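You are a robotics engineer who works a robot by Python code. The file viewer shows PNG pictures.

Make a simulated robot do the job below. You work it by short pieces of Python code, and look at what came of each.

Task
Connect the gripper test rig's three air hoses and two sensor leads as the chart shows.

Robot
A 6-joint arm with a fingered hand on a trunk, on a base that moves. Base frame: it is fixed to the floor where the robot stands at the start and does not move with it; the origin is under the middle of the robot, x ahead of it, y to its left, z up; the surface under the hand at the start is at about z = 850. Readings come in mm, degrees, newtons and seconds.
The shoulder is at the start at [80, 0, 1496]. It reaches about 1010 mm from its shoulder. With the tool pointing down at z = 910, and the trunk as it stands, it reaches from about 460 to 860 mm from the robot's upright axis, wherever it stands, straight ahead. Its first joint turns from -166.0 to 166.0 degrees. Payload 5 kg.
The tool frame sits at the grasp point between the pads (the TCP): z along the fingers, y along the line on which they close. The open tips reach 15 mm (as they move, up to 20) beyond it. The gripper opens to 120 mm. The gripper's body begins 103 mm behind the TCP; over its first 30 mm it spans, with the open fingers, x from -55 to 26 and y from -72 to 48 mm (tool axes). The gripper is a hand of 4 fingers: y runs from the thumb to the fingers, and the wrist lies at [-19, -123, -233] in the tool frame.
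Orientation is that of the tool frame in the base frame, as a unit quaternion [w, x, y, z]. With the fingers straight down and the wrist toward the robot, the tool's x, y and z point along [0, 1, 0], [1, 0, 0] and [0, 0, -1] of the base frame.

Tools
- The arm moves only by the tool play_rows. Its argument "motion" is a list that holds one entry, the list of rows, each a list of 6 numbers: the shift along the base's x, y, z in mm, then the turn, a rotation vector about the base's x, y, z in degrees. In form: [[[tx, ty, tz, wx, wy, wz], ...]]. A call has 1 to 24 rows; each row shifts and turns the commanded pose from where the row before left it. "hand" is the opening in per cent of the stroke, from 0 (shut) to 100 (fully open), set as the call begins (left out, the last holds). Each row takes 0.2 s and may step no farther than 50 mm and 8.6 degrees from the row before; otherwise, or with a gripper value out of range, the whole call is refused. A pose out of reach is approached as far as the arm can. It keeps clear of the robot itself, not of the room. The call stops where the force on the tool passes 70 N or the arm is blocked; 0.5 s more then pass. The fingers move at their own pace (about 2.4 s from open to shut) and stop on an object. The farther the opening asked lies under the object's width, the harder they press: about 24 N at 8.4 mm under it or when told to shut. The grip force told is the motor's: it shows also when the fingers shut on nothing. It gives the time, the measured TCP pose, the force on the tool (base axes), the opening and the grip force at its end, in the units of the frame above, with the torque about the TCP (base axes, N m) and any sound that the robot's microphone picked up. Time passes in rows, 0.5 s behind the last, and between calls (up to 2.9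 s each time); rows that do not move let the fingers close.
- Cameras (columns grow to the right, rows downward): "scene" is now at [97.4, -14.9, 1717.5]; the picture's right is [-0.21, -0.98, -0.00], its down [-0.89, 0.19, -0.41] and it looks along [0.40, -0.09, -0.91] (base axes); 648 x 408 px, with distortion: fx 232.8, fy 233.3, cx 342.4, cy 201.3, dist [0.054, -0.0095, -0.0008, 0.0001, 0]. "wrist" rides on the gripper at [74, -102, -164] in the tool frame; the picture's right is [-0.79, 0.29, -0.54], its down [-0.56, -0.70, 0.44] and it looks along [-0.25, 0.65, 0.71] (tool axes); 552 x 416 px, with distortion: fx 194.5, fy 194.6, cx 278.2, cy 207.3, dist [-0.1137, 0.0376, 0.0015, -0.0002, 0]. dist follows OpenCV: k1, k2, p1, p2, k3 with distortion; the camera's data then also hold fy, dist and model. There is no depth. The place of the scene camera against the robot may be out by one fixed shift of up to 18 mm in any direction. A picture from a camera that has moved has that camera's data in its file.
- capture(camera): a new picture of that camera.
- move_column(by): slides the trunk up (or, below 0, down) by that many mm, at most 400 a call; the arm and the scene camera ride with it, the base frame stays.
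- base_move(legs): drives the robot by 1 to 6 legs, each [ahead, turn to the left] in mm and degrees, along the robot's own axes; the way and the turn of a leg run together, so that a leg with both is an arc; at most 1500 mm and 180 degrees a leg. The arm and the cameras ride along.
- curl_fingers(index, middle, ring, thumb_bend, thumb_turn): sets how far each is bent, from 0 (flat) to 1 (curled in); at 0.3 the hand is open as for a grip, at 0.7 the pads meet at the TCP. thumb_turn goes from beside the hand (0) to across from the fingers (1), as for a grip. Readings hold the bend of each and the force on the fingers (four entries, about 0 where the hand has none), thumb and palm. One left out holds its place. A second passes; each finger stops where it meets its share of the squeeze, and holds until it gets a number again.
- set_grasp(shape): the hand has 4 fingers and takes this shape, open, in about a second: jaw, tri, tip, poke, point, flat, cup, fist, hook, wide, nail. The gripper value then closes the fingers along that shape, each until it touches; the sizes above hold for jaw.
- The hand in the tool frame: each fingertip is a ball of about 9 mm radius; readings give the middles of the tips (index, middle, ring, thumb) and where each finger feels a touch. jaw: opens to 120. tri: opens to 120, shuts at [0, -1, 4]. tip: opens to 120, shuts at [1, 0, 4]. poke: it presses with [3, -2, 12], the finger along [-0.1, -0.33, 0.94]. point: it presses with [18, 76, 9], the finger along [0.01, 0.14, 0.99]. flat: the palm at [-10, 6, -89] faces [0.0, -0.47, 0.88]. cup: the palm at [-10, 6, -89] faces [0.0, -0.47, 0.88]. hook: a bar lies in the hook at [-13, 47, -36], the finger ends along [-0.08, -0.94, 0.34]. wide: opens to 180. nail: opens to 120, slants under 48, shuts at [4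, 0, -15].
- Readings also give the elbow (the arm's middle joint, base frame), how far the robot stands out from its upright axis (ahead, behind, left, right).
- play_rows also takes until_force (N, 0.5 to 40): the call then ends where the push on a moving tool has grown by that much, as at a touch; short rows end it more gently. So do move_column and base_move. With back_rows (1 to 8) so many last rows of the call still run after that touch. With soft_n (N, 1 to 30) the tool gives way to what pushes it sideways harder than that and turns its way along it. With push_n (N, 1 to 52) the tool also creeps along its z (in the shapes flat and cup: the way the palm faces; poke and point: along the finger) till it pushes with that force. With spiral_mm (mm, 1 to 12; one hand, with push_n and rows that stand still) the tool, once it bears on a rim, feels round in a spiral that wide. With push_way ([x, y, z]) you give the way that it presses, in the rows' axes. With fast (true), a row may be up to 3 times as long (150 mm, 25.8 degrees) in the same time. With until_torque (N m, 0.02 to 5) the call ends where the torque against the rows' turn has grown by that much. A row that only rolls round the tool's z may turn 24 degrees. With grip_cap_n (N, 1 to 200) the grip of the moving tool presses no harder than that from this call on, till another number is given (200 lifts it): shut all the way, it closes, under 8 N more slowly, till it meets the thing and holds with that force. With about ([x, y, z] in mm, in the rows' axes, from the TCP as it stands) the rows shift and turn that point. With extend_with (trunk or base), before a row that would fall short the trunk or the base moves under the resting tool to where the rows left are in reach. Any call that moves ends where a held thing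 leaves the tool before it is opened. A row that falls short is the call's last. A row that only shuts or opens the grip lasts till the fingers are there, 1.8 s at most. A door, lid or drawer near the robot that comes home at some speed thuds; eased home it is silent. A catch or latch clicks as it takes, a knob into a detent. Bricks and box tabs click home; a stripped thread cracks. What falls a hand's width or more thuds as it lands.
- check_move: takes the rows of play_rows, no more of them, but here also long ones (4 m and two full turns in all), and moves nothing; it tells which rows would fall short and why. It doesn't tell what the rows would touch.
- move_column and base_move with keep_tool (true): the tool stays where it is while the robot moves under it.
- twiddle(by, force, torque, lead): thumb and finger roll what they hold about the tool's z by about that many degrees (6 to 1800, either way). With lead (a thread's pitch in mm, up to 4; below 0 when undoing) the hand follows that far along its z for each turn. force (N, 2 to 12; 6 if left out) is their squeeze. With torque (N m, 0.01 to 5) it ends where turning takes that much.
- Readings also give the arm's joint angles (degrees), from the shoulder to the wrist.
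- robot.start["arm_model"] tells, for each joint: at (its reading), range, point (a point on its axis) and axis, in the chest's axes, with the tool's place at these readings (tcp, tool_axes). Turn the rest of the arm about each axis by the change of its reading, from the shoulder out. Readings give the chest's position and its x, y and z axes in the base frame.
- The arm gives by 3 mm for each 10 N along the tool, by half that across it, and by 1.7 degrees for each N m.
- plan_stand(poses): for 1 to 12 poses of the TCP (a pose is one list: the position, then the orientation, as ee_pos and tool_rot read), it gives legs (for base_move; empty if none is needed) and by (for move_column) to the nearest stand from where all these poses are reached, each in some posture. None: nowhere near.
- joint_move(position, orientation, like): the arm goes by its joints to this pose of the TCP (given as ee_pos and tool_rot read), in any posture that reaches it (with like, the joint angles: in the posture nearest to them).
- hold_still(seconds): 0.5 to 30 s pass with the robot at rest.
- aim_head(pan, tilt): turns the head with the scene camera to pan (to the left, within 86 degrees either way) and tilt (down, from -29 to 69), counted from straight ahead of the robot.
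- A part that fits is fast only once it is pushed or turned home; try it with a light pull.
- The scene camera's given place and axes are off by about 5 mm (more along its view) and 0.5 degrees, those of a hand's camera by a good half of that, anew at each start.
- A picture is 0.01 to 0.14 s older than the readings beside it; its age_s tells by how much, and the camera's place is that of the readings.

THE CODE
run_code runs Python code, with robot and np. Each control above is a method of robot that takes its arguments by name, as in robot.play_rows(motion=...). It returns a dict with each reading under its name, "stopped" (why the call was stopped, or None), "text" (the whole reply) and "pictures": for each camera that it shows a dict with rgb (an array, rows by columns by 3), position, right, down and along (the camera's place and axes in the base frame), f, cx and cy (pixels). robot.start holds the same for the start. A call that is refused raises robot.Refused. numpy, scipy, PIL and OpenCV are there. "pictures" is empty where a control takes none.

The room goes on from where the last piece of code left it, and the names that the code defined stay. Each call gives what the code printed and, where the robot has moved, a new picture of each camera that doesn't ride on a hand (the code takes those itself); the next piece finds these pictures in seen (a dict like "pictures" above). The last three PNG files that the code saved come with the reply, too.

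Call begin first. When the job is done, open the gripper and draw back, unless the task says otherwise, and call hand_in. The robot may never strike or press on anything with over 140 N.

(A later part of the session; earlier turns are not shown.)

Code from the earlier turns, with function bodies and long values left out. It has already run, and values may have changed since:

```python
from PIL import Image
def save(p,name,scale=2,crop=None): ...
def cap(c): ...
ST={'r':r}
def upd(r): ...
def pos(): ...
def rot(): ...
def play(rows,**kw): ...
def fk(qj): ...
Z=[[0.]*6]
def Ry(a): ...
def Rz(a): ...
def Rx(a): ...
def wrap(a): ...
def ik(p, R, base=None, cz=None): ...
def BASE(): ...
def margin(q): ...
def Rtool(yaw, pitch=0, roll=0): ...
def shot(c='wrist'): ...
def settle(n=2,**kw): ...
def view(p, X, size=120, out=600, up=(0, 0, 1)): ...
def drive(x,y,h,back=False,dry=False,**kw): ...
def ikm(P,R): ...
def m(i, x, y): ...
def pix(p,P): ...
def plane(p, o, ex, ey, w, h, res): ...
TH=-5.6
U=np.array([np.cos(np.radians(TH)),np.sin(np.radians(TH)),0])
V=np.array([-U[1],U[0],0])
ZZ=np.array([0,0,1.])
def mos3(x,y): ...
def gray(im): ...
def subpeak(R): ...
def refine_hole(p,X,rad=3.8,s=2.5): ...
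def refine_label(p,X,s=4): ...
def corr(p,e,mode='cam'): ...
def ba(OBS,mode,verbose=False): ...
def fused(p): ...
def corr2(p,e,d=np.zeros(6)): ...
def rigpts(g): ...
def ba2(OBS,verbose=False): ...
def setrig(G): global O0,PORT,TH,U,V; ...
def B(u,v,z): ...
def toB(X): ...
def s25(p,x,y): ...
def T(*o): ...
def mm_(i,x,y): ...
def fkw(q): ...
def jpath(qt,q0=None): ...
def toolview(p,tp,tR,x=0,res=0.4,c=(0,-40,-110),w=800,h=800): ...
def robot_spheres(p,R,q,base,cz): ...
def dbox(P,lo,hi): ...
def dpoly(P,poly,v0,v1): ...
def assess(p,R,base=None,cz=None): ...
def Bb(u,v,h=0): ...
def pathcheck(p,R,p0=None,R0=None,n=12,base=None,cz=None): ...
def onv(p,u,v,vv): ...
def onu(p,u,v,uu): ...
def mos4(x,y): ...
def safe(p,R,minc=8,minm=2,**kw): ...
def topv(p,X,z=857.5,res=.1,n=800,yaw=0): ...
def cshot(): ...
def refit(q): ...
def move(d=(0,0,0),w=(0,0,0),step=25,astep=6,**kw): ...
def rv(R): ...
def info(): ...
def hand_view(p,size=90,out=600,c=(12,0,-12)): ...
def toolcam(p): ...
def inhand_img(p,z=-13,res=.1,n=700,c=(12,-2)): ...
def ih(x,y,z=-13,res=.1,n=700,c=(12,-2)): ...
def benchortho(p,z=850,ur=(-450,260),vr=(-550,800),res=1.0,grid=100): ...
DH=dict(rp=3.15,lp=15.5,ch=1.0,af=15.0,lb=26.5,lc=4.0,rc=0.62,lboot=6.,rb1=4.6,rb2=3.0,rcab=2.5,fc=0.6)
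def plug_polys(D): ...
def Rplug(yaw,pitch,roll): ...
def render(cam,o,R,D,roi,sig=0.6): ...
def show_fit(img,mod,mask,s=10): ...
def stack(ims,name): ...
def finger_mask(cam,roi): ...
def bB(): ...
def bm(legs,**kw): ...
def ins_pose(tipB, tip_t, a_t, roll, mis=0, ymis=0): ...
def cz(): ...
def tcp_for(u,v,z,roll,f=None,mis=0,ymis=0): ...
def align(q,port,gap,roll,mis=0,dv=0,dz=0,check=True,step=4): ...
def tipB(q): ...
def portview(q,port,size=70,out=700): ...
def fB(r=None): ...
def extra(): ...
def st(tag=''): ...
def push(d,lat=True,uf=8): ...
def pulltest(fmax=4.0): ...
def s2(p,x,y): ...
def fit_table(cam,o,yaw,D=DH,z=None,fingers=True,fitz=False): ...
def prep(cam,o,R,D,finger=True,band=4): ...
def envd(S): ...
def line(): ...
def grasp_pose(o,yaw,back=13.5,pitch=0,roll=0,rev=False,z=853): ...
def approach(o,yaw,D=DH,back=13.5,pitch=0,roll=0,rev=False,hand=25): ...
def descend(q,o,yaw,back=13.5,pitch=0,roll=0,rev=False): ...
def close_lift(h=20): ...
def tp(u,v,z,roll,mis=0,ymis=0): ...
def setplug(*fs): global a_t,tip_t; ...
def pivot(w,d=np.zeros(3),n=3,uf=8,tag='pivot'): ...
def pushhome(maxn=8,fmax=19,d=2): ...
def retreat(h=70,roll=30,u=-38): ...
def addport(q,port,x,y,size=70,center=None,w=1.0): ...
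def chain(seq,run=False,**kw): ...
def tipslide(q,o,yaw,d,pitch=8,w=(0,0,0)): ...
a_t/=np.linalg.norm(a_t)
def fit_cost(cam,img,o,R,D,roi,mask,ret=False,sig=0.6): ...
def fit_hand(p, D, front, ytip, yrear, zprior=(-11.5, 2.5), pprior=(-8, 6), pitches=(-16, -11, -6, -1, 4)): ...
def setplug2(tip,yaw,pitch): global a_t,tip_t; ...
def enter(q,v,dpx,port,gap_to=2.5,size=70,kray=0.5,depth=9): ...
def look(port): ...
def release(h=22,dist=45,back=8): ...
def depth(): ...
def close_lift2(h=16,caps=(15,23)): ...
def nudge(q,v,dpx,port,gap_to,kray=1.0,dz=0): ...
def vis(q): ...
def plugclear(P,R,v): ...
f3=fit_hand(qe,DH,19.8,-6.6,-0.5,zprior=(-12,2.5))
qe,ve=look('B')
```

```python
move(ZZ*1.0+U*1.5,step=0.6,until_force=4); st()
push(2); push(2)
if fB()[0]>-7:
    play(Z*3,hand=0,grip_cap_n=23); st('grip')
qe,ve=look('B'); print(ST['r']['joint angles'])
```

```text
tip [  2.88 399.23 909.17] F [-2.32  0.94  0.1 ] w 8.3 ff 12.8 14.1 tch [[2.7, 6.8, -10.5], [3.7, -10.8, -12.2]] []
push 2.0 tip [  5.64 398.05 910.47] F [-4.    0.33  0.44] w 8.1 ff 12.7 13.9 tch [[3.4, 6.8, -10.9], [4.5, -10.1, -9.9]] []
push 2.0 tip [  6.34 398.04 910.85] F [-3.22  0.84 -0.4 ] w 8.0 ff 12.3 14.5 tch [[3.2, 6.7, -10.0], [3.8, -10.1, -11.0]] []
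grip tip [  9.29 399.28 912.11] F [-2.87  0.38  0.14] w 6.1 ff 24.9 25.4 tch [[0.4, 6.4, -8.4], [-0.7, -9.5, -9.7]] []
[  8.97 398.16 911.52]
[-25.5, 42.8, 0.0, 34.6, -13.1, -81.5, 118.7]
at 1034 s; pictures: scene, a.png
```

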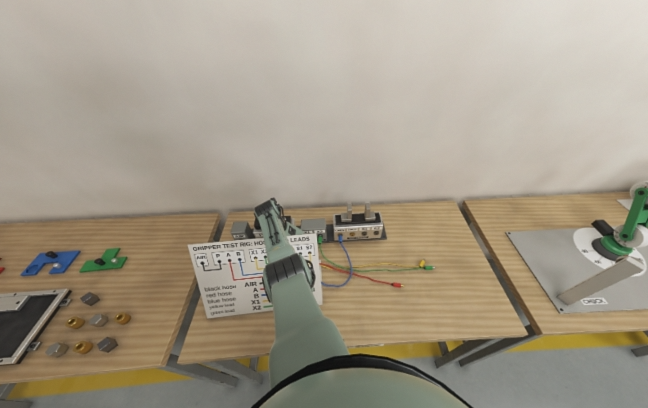

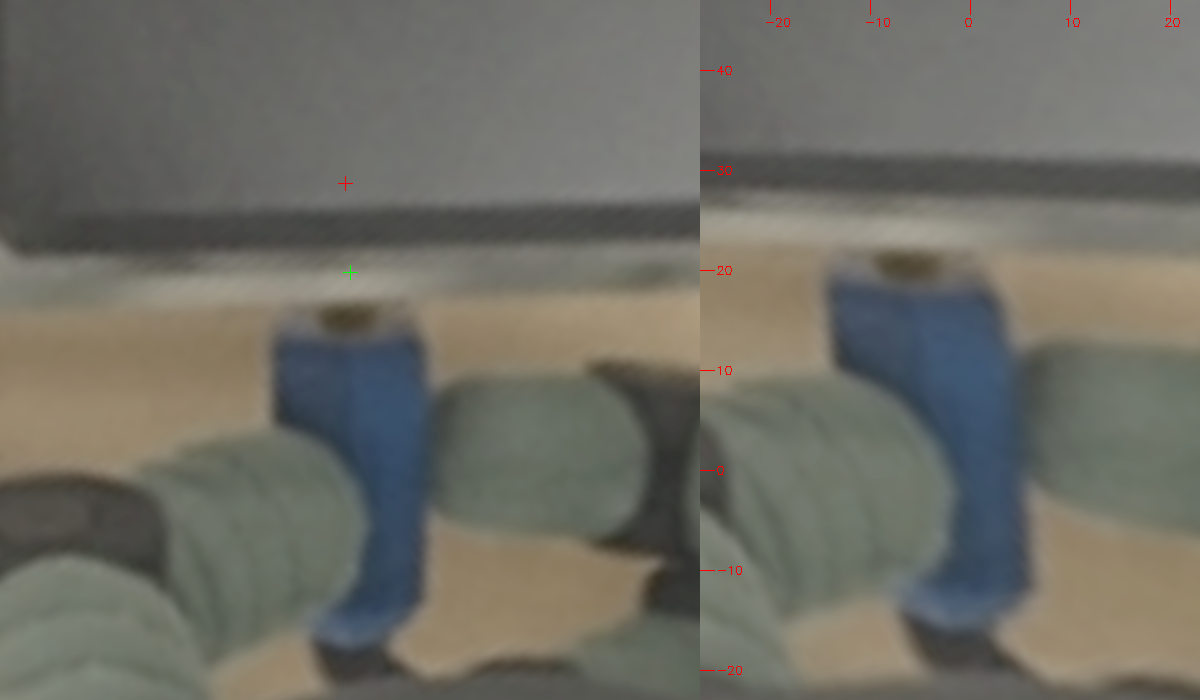

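```python
print(assess(pos(),rot(),cz=cz()-12)[2])
upd(robot.move_column(by=-12,keep_tool=True)); st('col'); print(ST['r']['joint angles'])
ok=pushhome(8,18,2); print(ok,ST['r']['joint angles'])
```

```text
{'chart': (17.0, 26), 'gusset': (37.0, 12), 'rig': (15.0, 2), 'wall': (159.0, 23), 'table': (50.0, 7), 'neigh': (551.0, 1)}
col tip [  9.29 399.07 912.38] F [0.   1.71 2.  ] w 6.5 ff 23.4 26.3 tch [[0.7, 5.1, -8.6], [1.3, -9.6, -9.9]] []
[-25.5, 41.4, 0.0, 39.4, -13.0, -84.8, 117.9]
push 2.0 tip [  9.38 399.2  911.98] F [-2.54  1.22  3.12] w 6.6 ff 23.6 26.4 tch [[1.1, 5.0, -8.2], [1.6, -9.4, -9.8]] []
push 2.0 tip [  9.37 398.86 913.36] F [-6.36  0.89  3.08] w 6.6 ff 23.8 26.2 tch [[2.2, 4.8, -9.1], [-0.6, -9.1, -9.4]] []
push 2.0 tip [  9.01 399.51 913.27] F [-8.46 -0.55  1.71] w 6.7 ff 24.1 23.8 tch [[1.6, 5.9, -8.9], [-0.3, -9.2, -10.2]] []
push 2.0 tip [ 10.86 399.48 913.74] F [-11.35   1.48   0.97] w 6.6 ff 23.0 24.6 tch [[0.8, 6.4, -7.3], [2.2, -8.2, -9.9]] []
push 2.0 tip [ 13.61 398.33 912.23] F [-9.78  0.58  1.39] w 6.7 ff 23.8 24.8 tch [[1.1, 6.3, -8.0], [0.7, -9.2, -10.1]] []
push 2.0 tip [ 14.55 399.54 913.09] F [-10.5    0.4    0.83] w 6.5 ff 23.7 23.7 tch [[1.7, 5.7, -9.0], [0.7, -9.2, -10.2]] ['heard: snap']
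True [-25.3, 44.3, 0.0, 33.7, -13.1, -82.4, 118.3]
at 1045 s; pictures: scene
```

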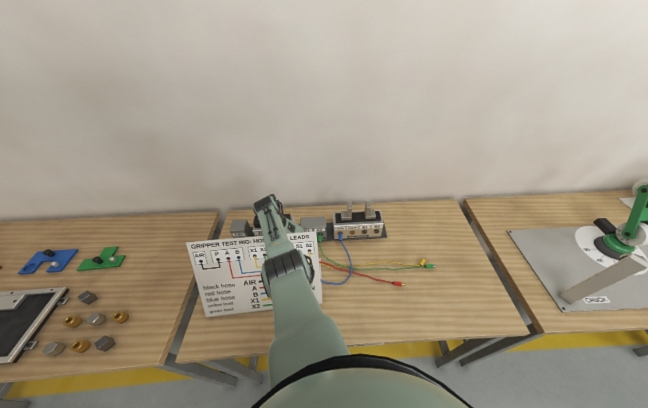

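```python
pulltest(3.8); push(1.5); play(Z*2,hand=18); settle(3); st('open')
P=toB(pos()); Pn=B(P[0]-2,P[1]-9,P[2]+28); print(pathcheck(Pn,rot(),n=3))
move(Pn-pos(),step=5,until_force=4); st('up')
assert not ST['r']['stopped']
print(safe(B(-30,392,985),Rtool(TH,2,26),step=6,astep=2,until_force=4)); settle(); q=cshot(); save(q,'a.png',2)
```

```text
push -2.0 tip [ 14.41 399.59 913.25] F [-5.91  0.06  0.07] w 6.6 ff 24.2 23.3 tch [[1.7, 5.7, -8.5], [2.5, -8.8, -9.7]] []
push -2.0 tip [ 14.4  399.71 913.15] F [-3.92 -0.21  0.77] w 6.5 ff 24.0 22.9 tch [[2.2, 6.4, -8.6], [1.0, -8.9, -9.6]] []
push -1.2 tip [ 14.37 399.8  913.72] F [-2.07 -1.21 -2.47] w 6.1 ff 24.9 21.9 tch [[2.2, 5.9, -7.4], [2.3, -8.8, -9.9]] []
push -1.2 tip [ 16.07 398.95 914.71] F [-1.37 -0.63 -3.11] w 5.8 ff 24.3 21.7 tch [[2.6, 6.3, -7.9], [1.9, -9.0, -10.1]] []
push -1.2 tip [ 15.62 399.17 914.69] F [ 2.64 -0.39 -1.8 ] w 5.8 ff 23.8 22.2 tch [[1.5, 5.6, -7.5], [1.2, -8.5, -9.8]] []
push -1.2 tip [ 12.2  399.41 914.03] F [ 3.9   0.91 -0.41] w 6.2 ff 21.7 22.3 tch [[4.4, 6.6, -8.9], [7.1, -9.6, -10.2]] []
push 1.5 tip [ 12.31 399.28 914.12] F [ 0.63  1.79 -1.86] w 6.1 ff 21.9 22.8 tch [[4.0, 6.1, -9.5], [6.4, -9.0, -9.9]] []
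open tip [ 12.7  398.54 913.93] F [-0.02  0.16 -0.16] w 22.8 ff 0.0 0.0 tch [] []
(23, 4, [-25, 40, 0, 48, -13, -91, 116], {'chart': (20.0, 26), 'gusset': (41.0, 12), 'rig': (12.0, 2), 'table': (52.0, 7)})
up tip [ 12.08 390.91 940.33] F [ 0.05 -0.4   0.5 ] w 22.9 ff 0.0 0.1 tch [] []
(14, 1, [-24, 36, 0, 63, -11, -101, 108], {'chart': (26.0, 17), 'gusset': (46.0, 12), 'rig': (15.0, 1)})
at 1063 s; pictures: scene, a.png
```

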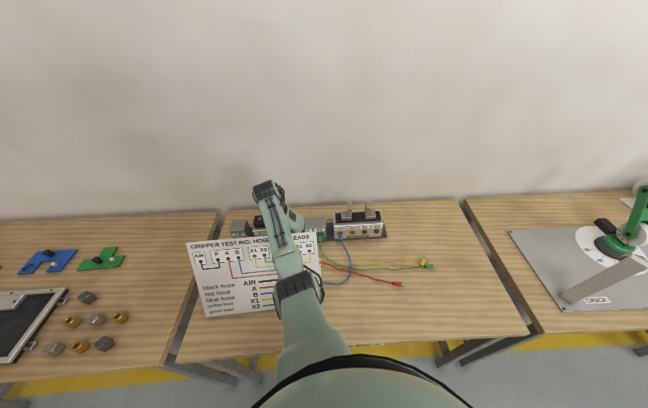

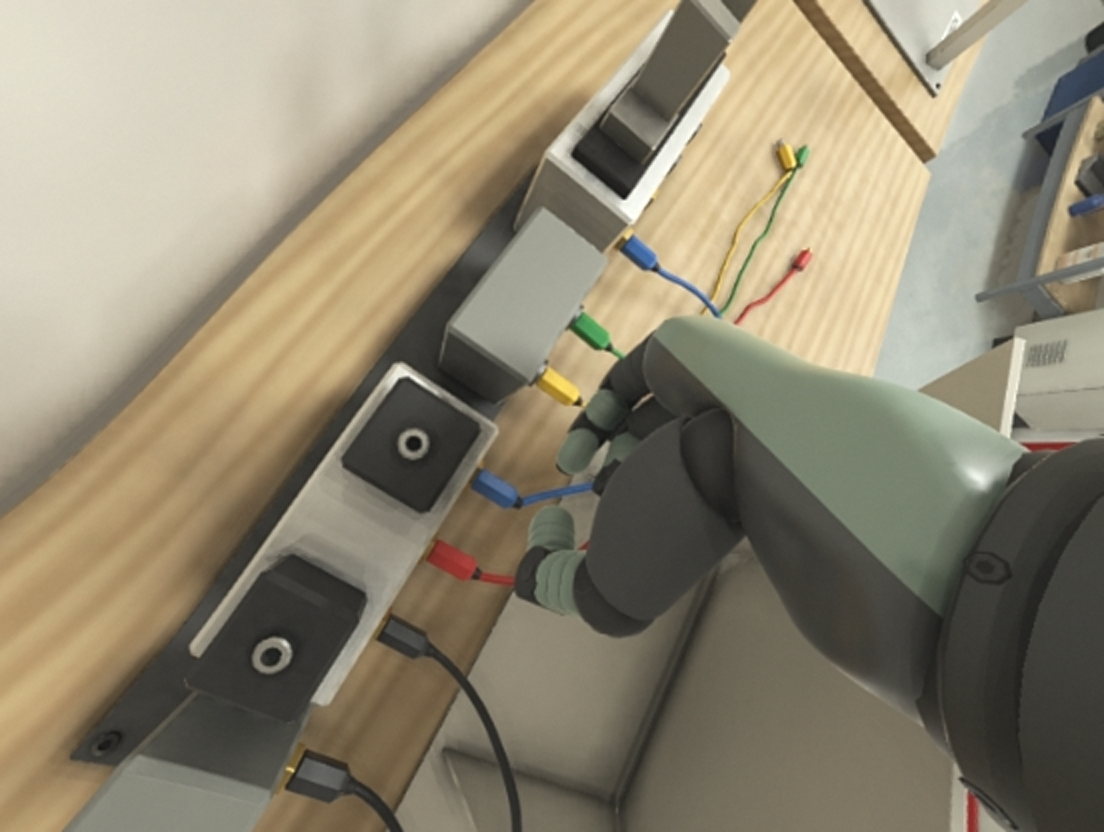

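```python
print(safe(B(-24,390,1035),Rtool(TH,5,27),step=8,astep=2,until_force=4))
print(safe(B(-28,185,1045),Rtool(TH,6,26),step=15,astep=2,until_force=4))
print(safe(B(-110,60,1060),Rtool(TH+25,8,10),step=20,astep=4,until_force=4))
print(safe(B(-150,-130,1000),Rtool(TH+30,6,0),step=20,astep=4,until_force=4))
settle(); q=cshot(); save(q,'a.png',2)
Image.fromarray(benchortho(q,855,ur=(-400,100),vr=(-400,300),res=0.6,grid=50)).save('b.png')
p=cap('scene'); Image.fromarray(benchortho(p,855,ur=(-400,100),vr=(-400,300),res=0.6,grid=50)).save('c.png')
```

```text
(8, 0, [-24, 36, 0, 72, -12, -106, 106], {'chart': (26.0, 16), 'gusset': (57.0, 12), 'rig': (37.0, 6)})
(6, 1, [-4, 30, 0, 84, -12, -108, 86], {'chart': (27.0, 16), 'rig': (42.0, 8)})
(7, 3, [6, 16, 0, 107, -18, -100, 50], {'rig': (40.0, 7)})
(14, 2, [27, 12, 0, 98, -13, -75, 30], {})
at 1090 s; pictures: scene, a.png, b.png, c.png
```

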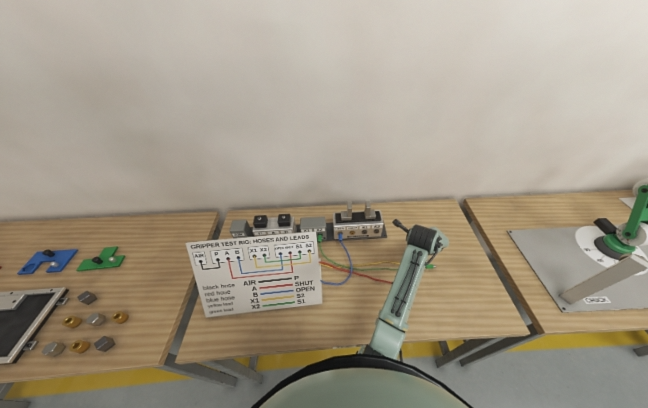

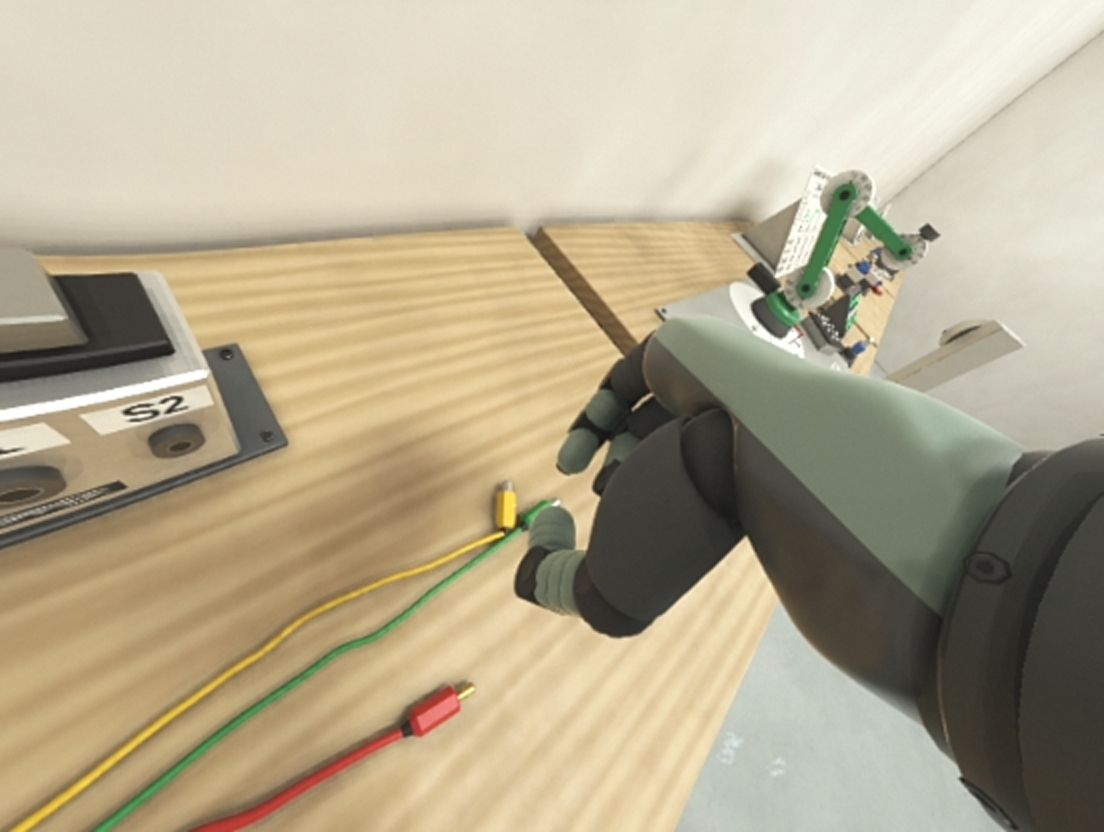

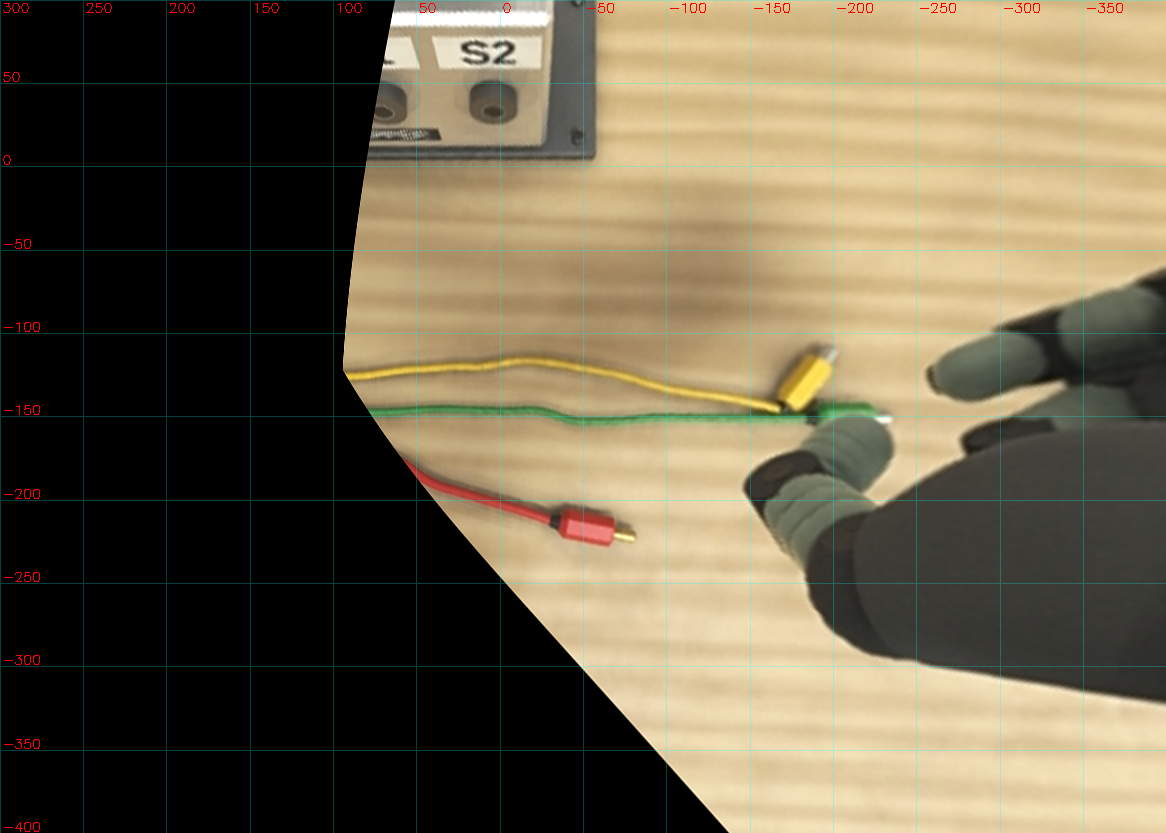

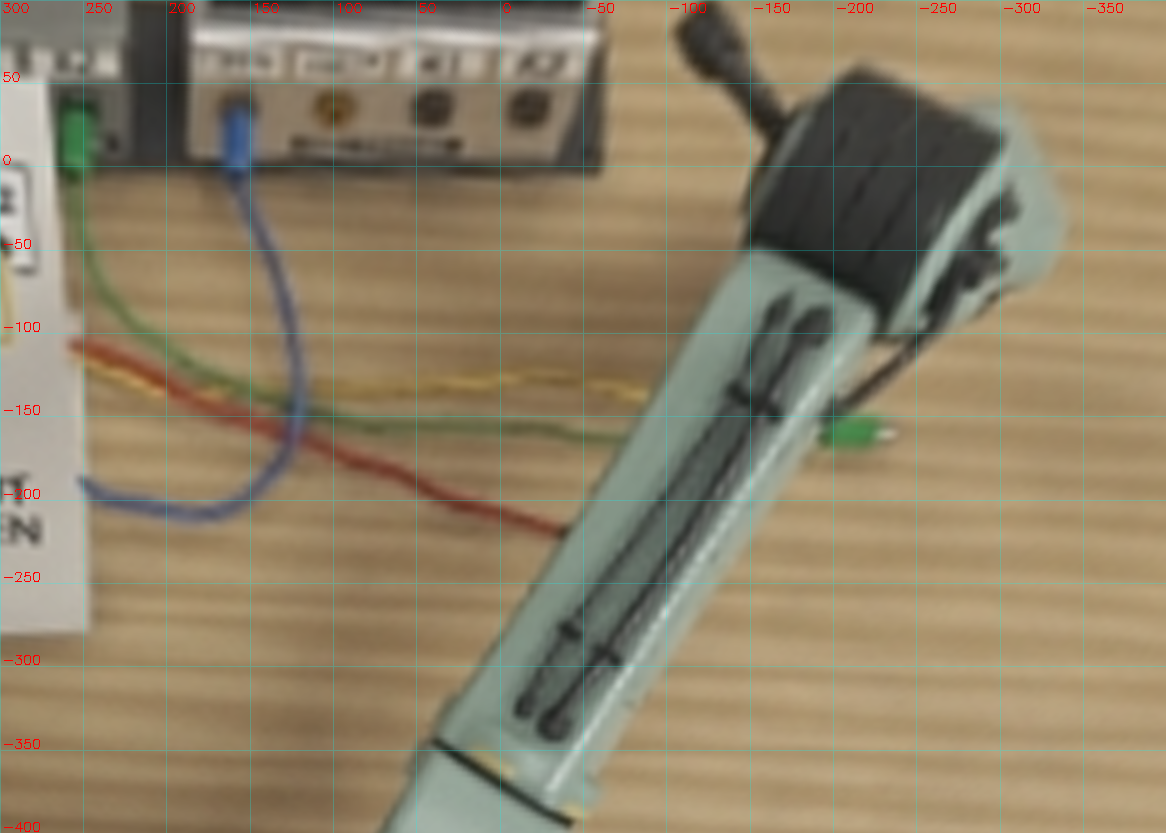

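```python
def gscan(c,base=None,cz_=1555,yaws=(-103,-90,-75,-60,-45,-30,-15,60,77,90,120,140,160)):
    out=[]
    for y in yaws:
        R=Rtool(TH+y,5,0); a=assess(B(c[0],c[1],845),R,base,cz_)
        out.append('%d:%s'%(y,'x' if a is None else '%d/%d'%(a[1],a[0][3])))
    return ' '.join(out)
for bb in [tuple(bB()),(-640,200,-20),(-600,200,-30),(-600,280,-30),(-560,300,-30)]:
    print(np.round(bb))
    for c in [(-217,-52),(-151,-208),(-230,-150)]: print('  ',c,gscan(c,Bb(*bb)))
    for v in (110,55,0): print('   port',v,pathcheck(*tp(17,v,911,28,0),*tp(-10,v,911,28,0),n=1,base=Bb(*bb),cz=1545))
```

```text
[-717.  200.   -4.]
   (-217, -52) -103:x -90:x -75:16/35 -60:17/48 -45:21/58 -30:27/66 -15:35/73 60:61/85 77:60/81 90:53/77 120:37/63 140:30/50 160:26/33
   (-151, -208) -103:x -90:x -75:x -60:x -45:x -30:x -15:36/38 60:49/51 77:38/40 90:22/24 120:x 140:x 160:x
   (-230, -150) -103:x -90:x -75:x -60:26/37 -45:29/51 -30:35/61 -15:43/68 60:65/75 77:57/69 90:51/63 120:39/41 140:x 160:x
   port 110 (29, 9, [3, 34, 0, 51, -9, -82, 91], {'rig': (8.0, 2), 'table': (45.0, 7)})
   port 55 (31, 9, [8, 36, 0, 47, -9, -79, 86], {'rig': (8.0, 2), 'table': (45.0, 7)})
   port 0 (34, 11, [13, 40, 0, 40, -8, -76, 81], {'rig': (8.0, 2), 'table': (45.0, 7)})
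[-640  200  -20]
   (-217, -52) -103:2/50 -90:5/55 -75:7/62 -60:11/69 -45:17/75 -30:24/81 -15:33/87 60:52/94 77:55/91 90:49/88 120:31/77 140:22/68 160:15/59
   (-151, -208) -103:x -90:x -75:x -60:17/19 -45:34/42 -30:39/54 -15:47/63 60:65/68 77:58/61 90:52/54 120:x 140:x 160:x
   (-230, -150) -103:9/34 -90:12/44 -75:14/54 -60:18/63 -45:25/70 -30:33/77 -15:43/82 60:61/85 77:52/81 90:44/76 120:30/61 140:23/48 160:21/34
   port 110 (22, 6, [-14, 20, 0, 73, -9, -91, 91], {'rig': (8.0, 2), 'table': (45.0, 7)})
   port 55 (23, 6, [-8, 22, 0, 71, -8, -89, 85], {'rig': (8.0, 2), 'table': (45.0, 7)})
   port 0 (25, 6, [-2, 24, 0, 67, -8, -87, 79], {'rig': (8.0, 2), 'table': (45.0, 7)})
[-600  200  -30]
   (-217, -52) -103:0/61 -90:1/65 -75:4/70 -60:9/76 -45:15/82 -30:23/87 -15:33/92 60:48/98 77:51/95 90:47/92 120:29/82 140:20/75 160:12/67
   (-151, -208) -103:x -90:x -75:22/24 -60:25/43 -45:30/55 -30:37/64 -15:46/71 60:63/75 77:55/68 90:48/62 120:37/39 140:x 160:x
   (-230, -150) -103:7/50 -90:8/56 -75:11/64 -60:17/71 -45:24/78 -30:33/83 -15:43/88 60:56/90 77:49/85 90:42/80 120:26/67 140:19/57 160:14/47
   port 110 (20, 5, [-25, 15, 0, 81, -9, -94, 91], {'rig': (8.0, 2), 'table': (45.0, 7)})
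   port 55 (21, 5, [-18, 16, 0, 80, -9, -92, 85], {'rig': (8.0, 2), 'table': (45.0, 7)})
   port 0 (23, 5, [-12, 18, 0, 77, -8, -90, 79], {'rig': (8.0, 2), 'table': (45.0, 7)})
[-600  280  -30]
   (-217, -52) -103:6/49 -90:7/56 -75:10/63 -60:15/70 -45:22/77 -30:31/83 -15:41/88 60:55/91 77:51/86 90:43/82 120:28/69 140:20/60 160:15/50
   (-151, -208) -103:x -90:x -75:x -60:x -45:36/38 -30:45/51 -15:53/59 60:57/59 77:48/50 90:36/38 120:x 140:x 160:x
   (-230, -150) -103:14/23 -90:17/39 -75:19/51 -60:24/61 -45:31/69 -30:39/75 -15:49/80 60:57/79 77:48/72 90:42/66 120:30/47 140:25/27 160:x
   port 110 (22, 5, [-16, 17, 0, 78, -8, -91, 82], {'rig': (8.0, 2), 'table': (45.0, 7)})
   port 55 (24, 5, [-10, 20, 0, 75, -8, -89, 77], {'rig': (8.0, 2), 'table': (45.0, 7)})
   port 0 (26, 5, [-4, 23, 0, 69, -7, -87, 71], {'rig': (8.0, 2), 'table': (45.0, 7)})
[-560  300  -30]
   (-217, -52) -103:5/56 -90:7/62 -75:11/69 -60:17/75 -45:25/81 -30:34/87 -15:44/91 60:55/91 77:47/87 90:39/82 120:24/70 140:17/61 160:12/52
   (-151, -208) -103:x -90:x -75:x -60:27/29 -45:39/46 -30:46/57 -15:55/63 60:58/60 77:48/50 90:36/38 120:x 140:x 160:x
   (-230, -150) -103:16/35 -90:16/46 -75:20/56 -60:26/65 -45:33/73 -30:42/78 -15:52/83 60:54/78 77:45/71 90:39/65 120:28/45 140:23/25 160:x
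   port 110 (21, 4, [-12, 12, 0, 85, -8, -93, 78], {'rig': (8.0, 2), 'table': (45.0, 7)})
   port 55 (23, 4, [-6, 15, 0, 81, -8, -91, 73], {'rig': (8.0, 2), 'table': (45.0, 7)})
   port 0 (25, 5, [0, 19, 0, 76, -7, -88, 67], {'rig': (8.0, 2), 'table': (45.0, 7)})
at 1090 s; pictures: none, as the robot has not moved
```

```python
o=B(-220.5,-68,857.5); yaw=TH-103
Pg,Rg=grasp_pose(o,yaw,16,4)
for bu in (-660,-640,-620,-600):
    for bv in (220,250,280):
        for h in (-20,):
            r=pathcheck(Pg-[0,0,7],Rg,Pg+[0,0,40],Rg,n=2,base=Bb(bu,bv,h),cz=1555)
            print(bu,bv,h,r, gscan((-151,-216),Bb(bu,bv,h),1480,(90,)),gscan((-129,-183),Bb(bu,bv,h),1500,(-40,)))
```

```text
-660 220 -20 (-2, 8, [5, 30, 0, 41, -11, -107, 169], {'table': (3.0, 6)}) 90:43/62 -40:28/51
-660 250 -20 (0, 10, [8, 34, 0, 33, -13, -103, 167], {'table': (3.0, 6)}) 90:45/54 -40:31/45
-660 280 -20 (3, 16, [11, 41, 0, 20, -14, -96, 166], {'table': (3.0, 6)}) 90:42/44 -40:35/38
-640 220 -20 (-4, 7, [6, 26, 0, 48, -12, -110, 168], {'table': (3.0, 6)}) 90:41/65 -40:26/57
-640 250 -20 (-2, 7, [9, 29, 0, 43, -13, -107, 165], {'table': (3.0, 6)}) 90:42/58 -40:29/52
-640 280 -20 (0, 9, [12, 34, 0, 35, -15, -103, 164], {'table': (3.0, 6)}) 90:45/49 -40:33/46
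-620 220 -20 (-5, 6, [7, 22, 0, 54, -13, -112, 166], {'table': (3.0, 6)}) 90:39/68 -40:25/62
-620 250 -20 (-3, 6, [10, 25, 0, 49, -14, -109, 164], {'table': (3.0, 6)}) 90:40/61 -40:28/58
-620 280 -20 (-1, 7, [13, 29, 0, 43, -16, -106, 162], {'table': (3.0, 6)}) 90:42/52 -40:32/52
-600 220 -20 (-6, 5, [8, 19, 0, 59, -13, -113, 165], {'table': (3.0, 6)}) 90:37/70 -40:25/67
-600 250 -20 (-5, 6, [11, 22, 0, 55, -15, -111, 162], {'table': (3.0, 6)}) 90:39/64 -40:28/63
-600 280 -20 (-2, 6, [14, 25, 0, 50, -16, -108, 160], {'table': (3.0, 6)}) 90:40/55 -40:31/58
at 1090 s; pictures: none, as the robot has not moved
```

```python
for c_ in (1500,1470,1440):
    print(c_)
    for c in [(-217,-52),(-200,-60),(-151,-216),(-129,-183),(-230,-150)]: print('  ',c,gscan(c,None,c_,(-40,-30,-15,77,90,140,155)))
    for v in (110,55,0): print('   port',v,pathcheck(*tp(17,v,911,28,0),*tp(-25,v,911,28,0),n=1,cz=c_))
```

```text
1500
   (-217, -52) -40:14/73 -30:19/78 -15:27/85 77:51/92 90:45/88 140:21/64 155:16/56
   (-200, -60) -40:15/69 -30:20/74 -15:28/81 77:52/89 90:46/84 140:23/59 155:18/50
   (-151, -216) -40:27/29 -30:38/42 -15:44/54 77:53/55 90:44/46 140:x 155:x
   (-129, -183) -40:22/24 -30:36/40 -15:42/53 77:56/58 90:48/50 140:x 155:x
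   (-230, -150) -40:22/68 -30:27/73 -15:35/80 77:49/80 90:42/75 140:23/42 155:23/25
   port 110 (19, 11, [3, 33, 0, 61, -9, -90, 89], {'rig': (8.0, 2), 'table': (45.0, 7)})
   port 55 (21, 12, [8, 35, 0, 57, -8, -88, 85], {'rig': (8.0, 2), 'table': (45.0, 7)})
   port 0 (24, 13, [13, 38, 0, 52, -8, -85, 80], {'rig': (8.0, 2), 'table': (45.0, 7)})
1470
   (-217, -52) -40:10/79 -30:15/83 -15:23/90 77:46/97 90:40/93 140:16/71 155:11/63
   (-200, -60) -40:11/75 -30:16/80 -15:24/86 77:47/94 90:41/90 140:18/66 155:13/57
   (-151, -216) -40:30/41 -30:32/51 -15:39/61 77:52/62 90:47/54 140:x 155:x
   (-129, -183) -40:28/39 -30:31/49 -15:37/60 77:53/65 90:48/58 140:x 155:x
   (-230, -150) -40:18/74 -30:23/79 -15:31/85 77:44/86 90:38/81 140:18/51 155:15/39
   port 110 (15, 11, [3, 33, 0, 66, -9, -95, 89], {'rig': (8.0, 2), 'table': (45.0, 7)})
   port 55 (17, 11, [8, 34, 0, 63, -8, -93, 84], {'rig': (8.0, 2), 'table': (45.0, 7)})
   port 0 (19, 12, [13, 37, 0, 58, -8, -90, 79], {'rig': (8.0, 2), 'table': (45.0, 7)})
1440
   (-217, -52) -40:6/84 -30:11/88 -15:19/94 77:42/101 90:36/98 140:12/76 155:7/68
   (-200, -60) -40:7/80 -30:12/85 -15:20/91 77:43/98 90:37/94 140:14/71 155:9/63
   (-151, -216) -40:24/50 -30:28/58 -15:35/67 77:47/68 90:42/60 140:x 155:x
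   (-129, -183) -40:23/48 -30:26/56 -15:33/66 77:48/71 90:43/64 140:x 155:x
   (-230, -150) -40:14/79 -30:19/84 -15:27/90 77:40/91 90:34/85 140:13/58 155:9/48
   port 110 (10, 10, [3, 33, 0, 70, -9, -100, 88], {'rig': (8.0, 2), 'table': (45.0, 7)})
   port 55 (12, 11, [8, 35, 0, 67, -9, -98, 83], {'rig': (8.0, 2), 'table': (45.0, 7)})
   port 0 (14, 11, [13, 37, 0, 63, -8, -95, 78], {'rig': (8.0, 2), 'table': (45.0, 7)})
at 1090 s; pictures: none, as the robot has not moved
```

```python
upd(robot.move_column(by=1470-cz())); print(cz(),toB(pos()))
o=B(-220.5,-68,857.5); yaw=TH-103
Pg,Rg=grasp_pose(o,yaw,15,0,rev=True)
print(safe(Pg+[0,0,50]-Rg[:,0]*25,Rg,step=20,hand=24)); settle(); q=cshot(); save(q,'a.png',2)
im,fm=topv(q,o,yaw=yaw); Image.fromarray(im).save('b.png')
```

```text
1471.5 [-149.56 -131.37  937.5 ]
(39, 4, [38, 3, 0, 105, 18, -76, -29], {})
at 1094 s; pictures: scene, a.png, b.png
```

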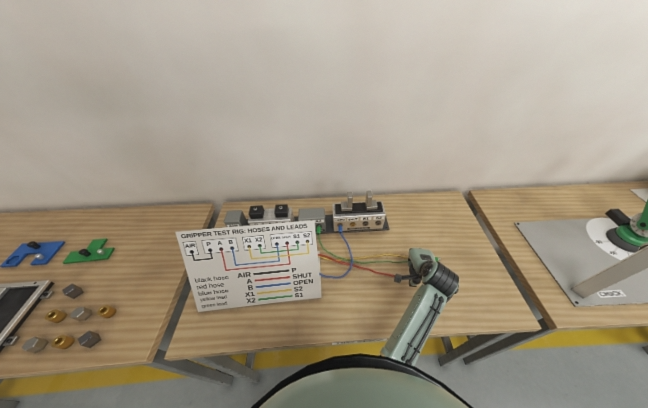

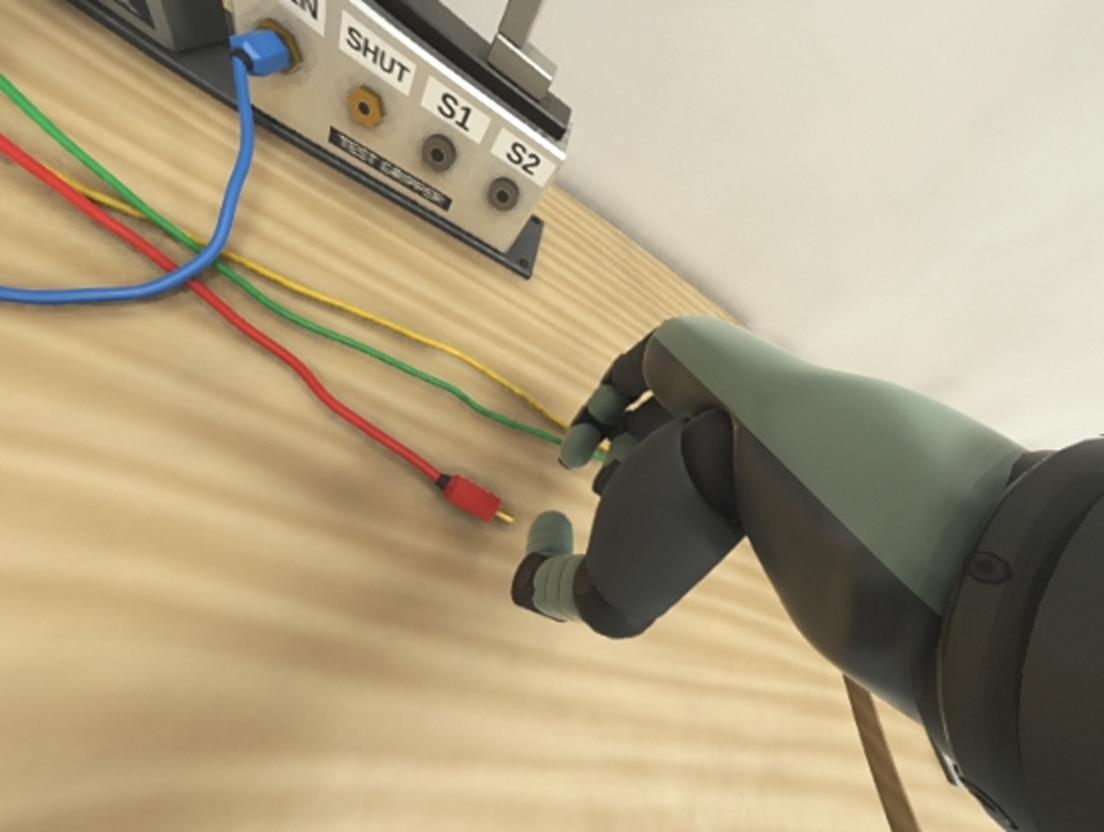

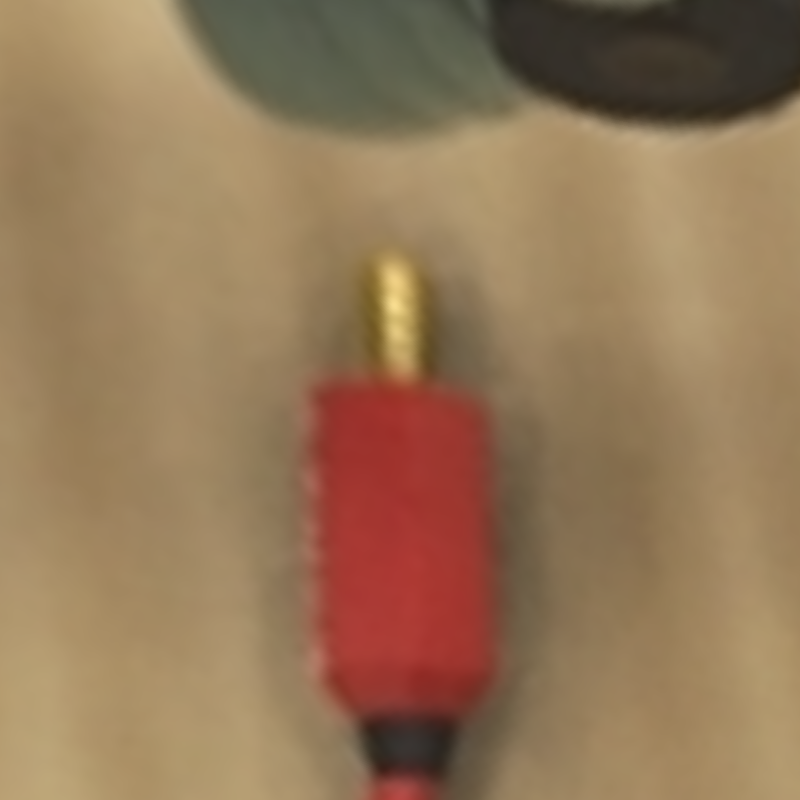

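```python
f=fit_table(q,fm(400,385),yaw+1,DH); o,yaw=f['o'],f['yaw']; print(toB(o),yaw-TH,f['cost'])
Pg,Rg=grasp_pose(o,yaw,14,0,rev=True)
print(safe(Pg+[0,0,18],Rg,step=12)); settle(); q=cshot()
q0=descend(q,o,yaw,14,0,rev=True)
play(Z*2,push_n=3); play(Z*8,hand=0,grip_cap_n=7,push_n=3); play(Z*3,hand=0,grip_cap_n=12); line()
move([0,0,9],step=3); line()
o2=B(-212,-28,857.5); yaw2=TH-24
P2,R2=grasp_pose(o2,yaw2,14,0,rev=True); P2[2]=pos()[2]
print(safe(P2,R2,step=6,astep=5,until_force=4)); line()
move([0,0,-12],step=1.0,until_force=2); line()
play(Z*3,hand=24); settle(2); move([0,0,40],step=8); settle()
q=cshot(); save(q,'a.png',2); Image.fromarray(benchortho(q,857,ur=(-330,-80),vr=(-150,150),res=0.3,grid=50)).save('b.png')
```

```text
[-220.44  -68.05  857.5 ] -101.81766851786313 290.5680428188592
(40, 0, [35, 1, 0, 102, 17, -70, -29], {'table': (28.0, 6)})
   z 851.5 F [-0.19 -0.12  0.2 ] w 28.8 gf 0.1 ff 0.0 0.1 tips [3.5, 24.5, -15.5] [3.2, -24.1, -15.8] tch [] []
   z 844.3 F [0.98 0.22 1.5 ] w 28.3 gf 0.1 ff 2.0 0.0 tips [4.4, 23.0, -15.1] [3.2, -24.1, -15.8] tch [[7.8, 17.6, -5.3]] ['stopped in row 10: the force on the tool']
   z 843.6 F [-0.05  0.77  3.27] w 12.1 gf 11.8 ff 10.9 10.3 tips [5.5, 14.5, -15.4] [3.0, -17.9, -17.5] tch [[4.5, 8.3, -13.4], [2.4, -11.0, -13.5]] []
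   z 851.0 F [-0.48  0.65 -0.5 ] w 10.4 gf 12.0 ff 9.9 9.4 tips [4.6, 12.7, -15.1] [2.8, -17.3, -17.4] tch [[4.3, 7.2, -12.7], [2.9, -9.7, -13.0]] []
(11, 7, [37, 19, 0, 75, 36, -103, -102], {'table': (8.0, 6)})
   z 851.3 F [ 0.57  0.27 -0.1 ] w 9.4 gf 11.9 ff 9.6 9.2 tips [4.6, 12.7, -15.1] [4.0, -16.5, -16.4] tch [[6.4, 6.9, -11.8], [2.9, -11.3, -12.8]] []
   z 845.3 F [0.06 0.31 1.6 ] w 9.4 gf 11.8 ff 9.8 9.7 tips [4.6, 12.7, -15.1] [4.0, -16.5, -16.4] tch [[5.3, 7.1, -11.2], [4.2, -10.3, -13.5]] ['stopped in row 6: the force on the tool ']
at 1114 s; pictures: scene, a.png, b.png
```

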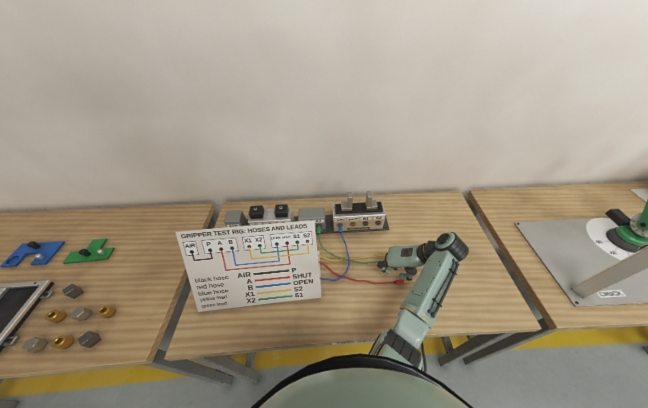

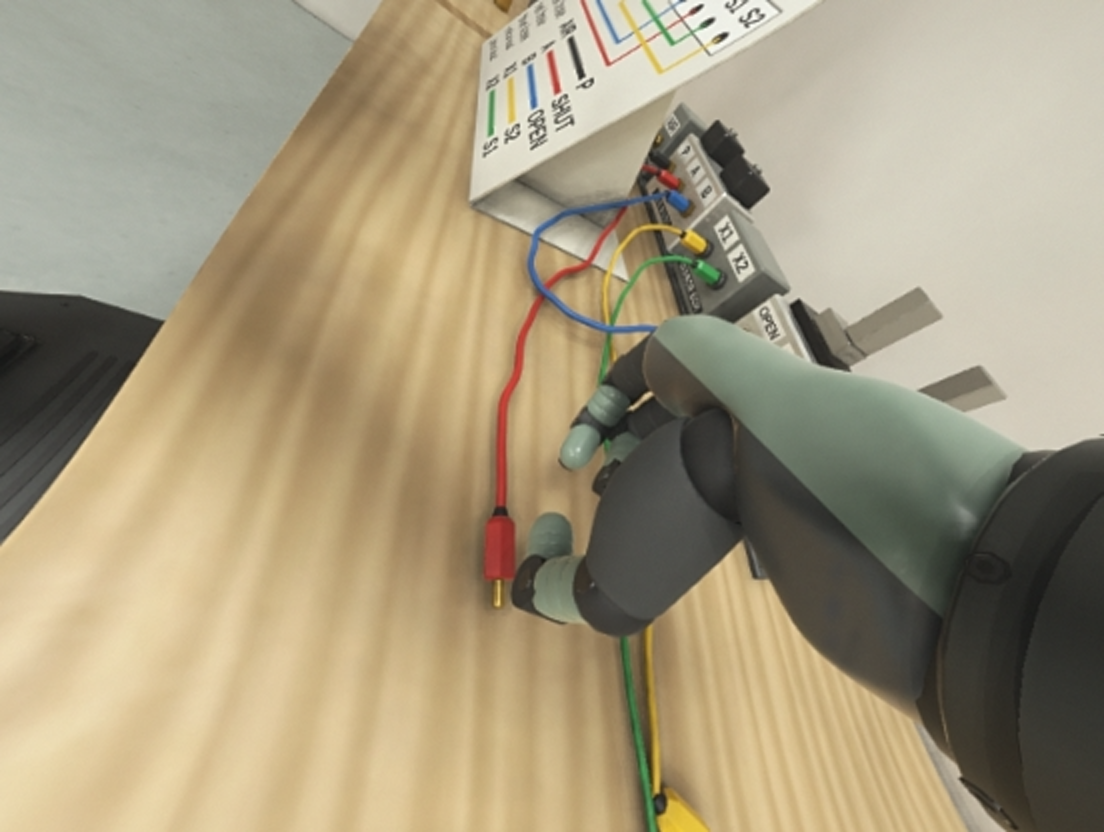

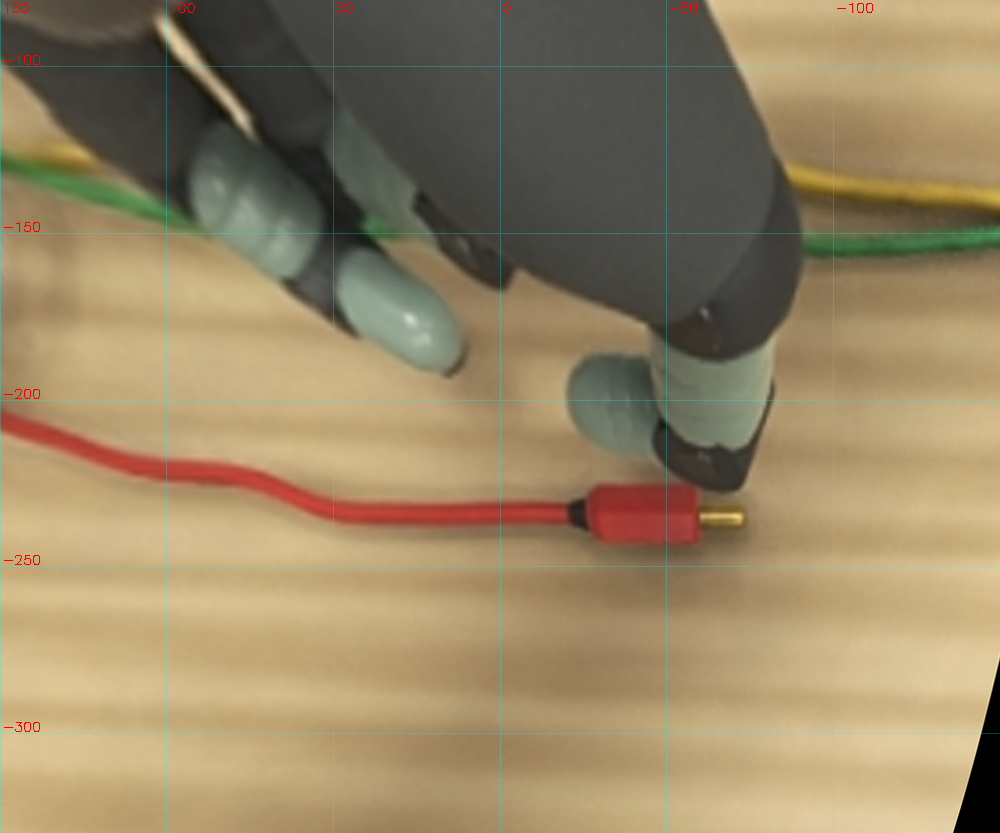

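```python
o=B(-235,-59,857.5); yaw=TH-91
for bb in [(-600,280,-30),(-620,290,-30),(-610,300,-30),(-590,310,-30)]:
    Pg,Rg=grasp_pose(o,yaw,16,5)
    print(bb,[ (lambda a:None if a is None else (int(a[1]),np.round(a[0]).astype(int).tolist()[3:]))(assess(Pg+[0,0,h],Rg,Bb(*bb),1555)) for h in (-7,0,22,45)])
    print('    green rev',gscan((-151,-216),Bb(*bb),1500,(90,)),'direct',gscan((-235,-110),Bb(*bb),1555,(-105,-90,-75,90)),'yellow',gscan((-129,-183),Bb(*bb),1540,(-60,-40)))
```

```text
(-600, 280, -30) [(5, [62, -22, -110, 151]), (4, [64, -22, -111, 150]), (0, [69, -23, -115, 148]), (-3, [74, -24, -119, 147])]
    green rev 90:43/53 direct -105:11/41 -90:12/50 -75:15/59 90:41/74 yellow -60:17/19 -40:36/47
(-620, 290, -30) [(7, [56, -22, -108, 152]), (6, [58, -22, -109, 151]), (1, [63, -23, -113, 149]), (-2, [68, -23, -117, 148])]
    green rev 90:45/47 direct -105:11/28 -90:15/42 -75:17/53 90:43/71 yellow -60:x -40:36/38
(-610, 300, -30) [(7, [57, -23, -107, 150]), (6, [59, -23, -109, 150]), (2, [64, -23, -113, 148]), (-1, [69, -24, -117, 146])]
    green rev 90:43/45 direct -105:12/29 -90:15/43 -75:17/54 90:42/70 yellow -60:x -40:37/39
(-590, 310, -30) [(7, [60, -24, -108, 148]), (6, [62, -24, -109, 147]), (2, [67, -25, -113, 145]), (-1, [72, -25, -117, 143])]
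    green rev 90:43/45 direct -105:14/34 -90:14/47 -75:17/57 90:40/69 yellow -60:x -40:39/44
at 1114 s; pictures: none, as the robot has not moved
```

```python
print(safe(B(-225,-30,960),Rtool(TH+110,0,0),step=20))
print(safe(B(-180,20,990),Rtool(TH+35,5,0),step=20))
upd(robot.move_column(by=1557-cz(),keep_tool=True)); print(cz(),toB(pos()))
b=bB(); d=np.array([-635,297])-b[:2]; a=np.degrees(np.arctan2(d[1],d[0])); print(d,a)
for bb in [(b[0],b[1],a),(-635,297,a),(-635,297,-25)]: print(assess(pos(),rot(),Bb(*bb))[:2])
```

```text
(6, 3, [39, 8, 0, 109, 33, -97, -53], {'table': (43.0, 6)})
(18, 7, [11, 3, 0, 120, -19, -90, 36], {})
1554.3 [-180.29   17.07  991.4 ]
[82.13 98.9 ] 50.293491920157194
(array([ 73.52,   6.  ,   0.  , 101.94, -15.59, -73.79,  32.99]), np.float64(41.21189176422118))
(array([ 91.5 ,   3.67,   0.  , 104.78,  -4.58, -71.27,  15.27]), np.float64(42.22239902468283))
(array([  6.07,  -6.55,   0.  , 115.87, -10.86, -73.43,  25.12]), np.float64(31.132771158910316))
at 1121 s; pictures: scene
```

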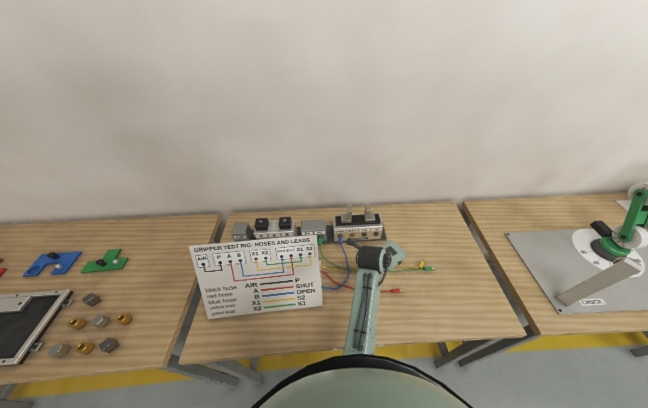

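```python
bm([[0,a-b[2]],[np.linalg.norm(d),0],[0,-25-a]],keep_tool=True); print(cz())
Pg,Rg=grasp_pose(o,yaw,16,5)
print([ (lambda a:None if a is None else (int(a[1]),np.round(a[0]).astype(int).tolist()[3:]))(assess(Pg+[0,0,h],Rg)) for h in (-7,0,22,45)])
seq=[(B(-200,-20,950),Rtool(TH-10,5,0)),(B(-225,-30,915),Rtool(TH-55,5,6)),(Pg+[0,0,32]-Rg[:,0]*14,Rtool(yaw,5,5))]
chain(seq)
```

```text
base [-636.46  297.03  -23.17] tcp [-171.06   31.94  991.3 ] w 29.8 stop None [6.1, -6.4, 0.0, 115.8, -10.7, -73.5, 24.8]
1554.9
[(9, [50, -22, -105, 152]), (8, [52, -22, -107, 151]), (3, [58, -23, -111, 149]), (0, [64, -23, -115, 147])]
(27, 4, [1, 0, 0, 102, -34, -87, 74], {})
(9, 3, [4, 9, 0, 87, -31, -105, 113], {})
(2, 2, [7, 18, 0, 69, -21, -112, 148], {'table': (40.0, 6)})
at 1143 s; pictures: scene
```

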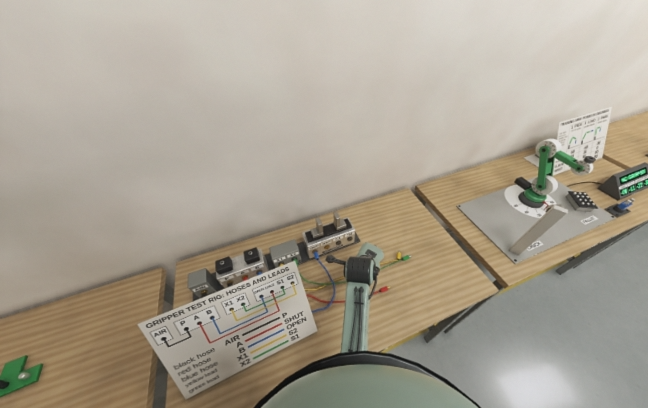

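```python
for P_,R_ in seq: print(safe(P_,R_,step=15,astep=5,minm=1,hand=24))
settle(); q=cshot(); save(q,'a.png',2); print(ST['r']['joint angles'],cz())
im,fm=topv(q,o,yaw=yaw); Image.fromarray(im).save('b.png')
```

```text
(27, 4, [1, 0, 0, 102, -34, -87, 74], {})
(9, 3, [4, 9, 0, 87, -31, -105, 113], {})
(2, 2, [7, 18, 0, 69, -21, -112, 148], {'table': (40.0, 6)})
[7.3, 18.0, 0.0, 69.0, -20.9, -112.5, 148.2] 1554.9
at 1150 s; pictures: scene, a.png, b.png
```

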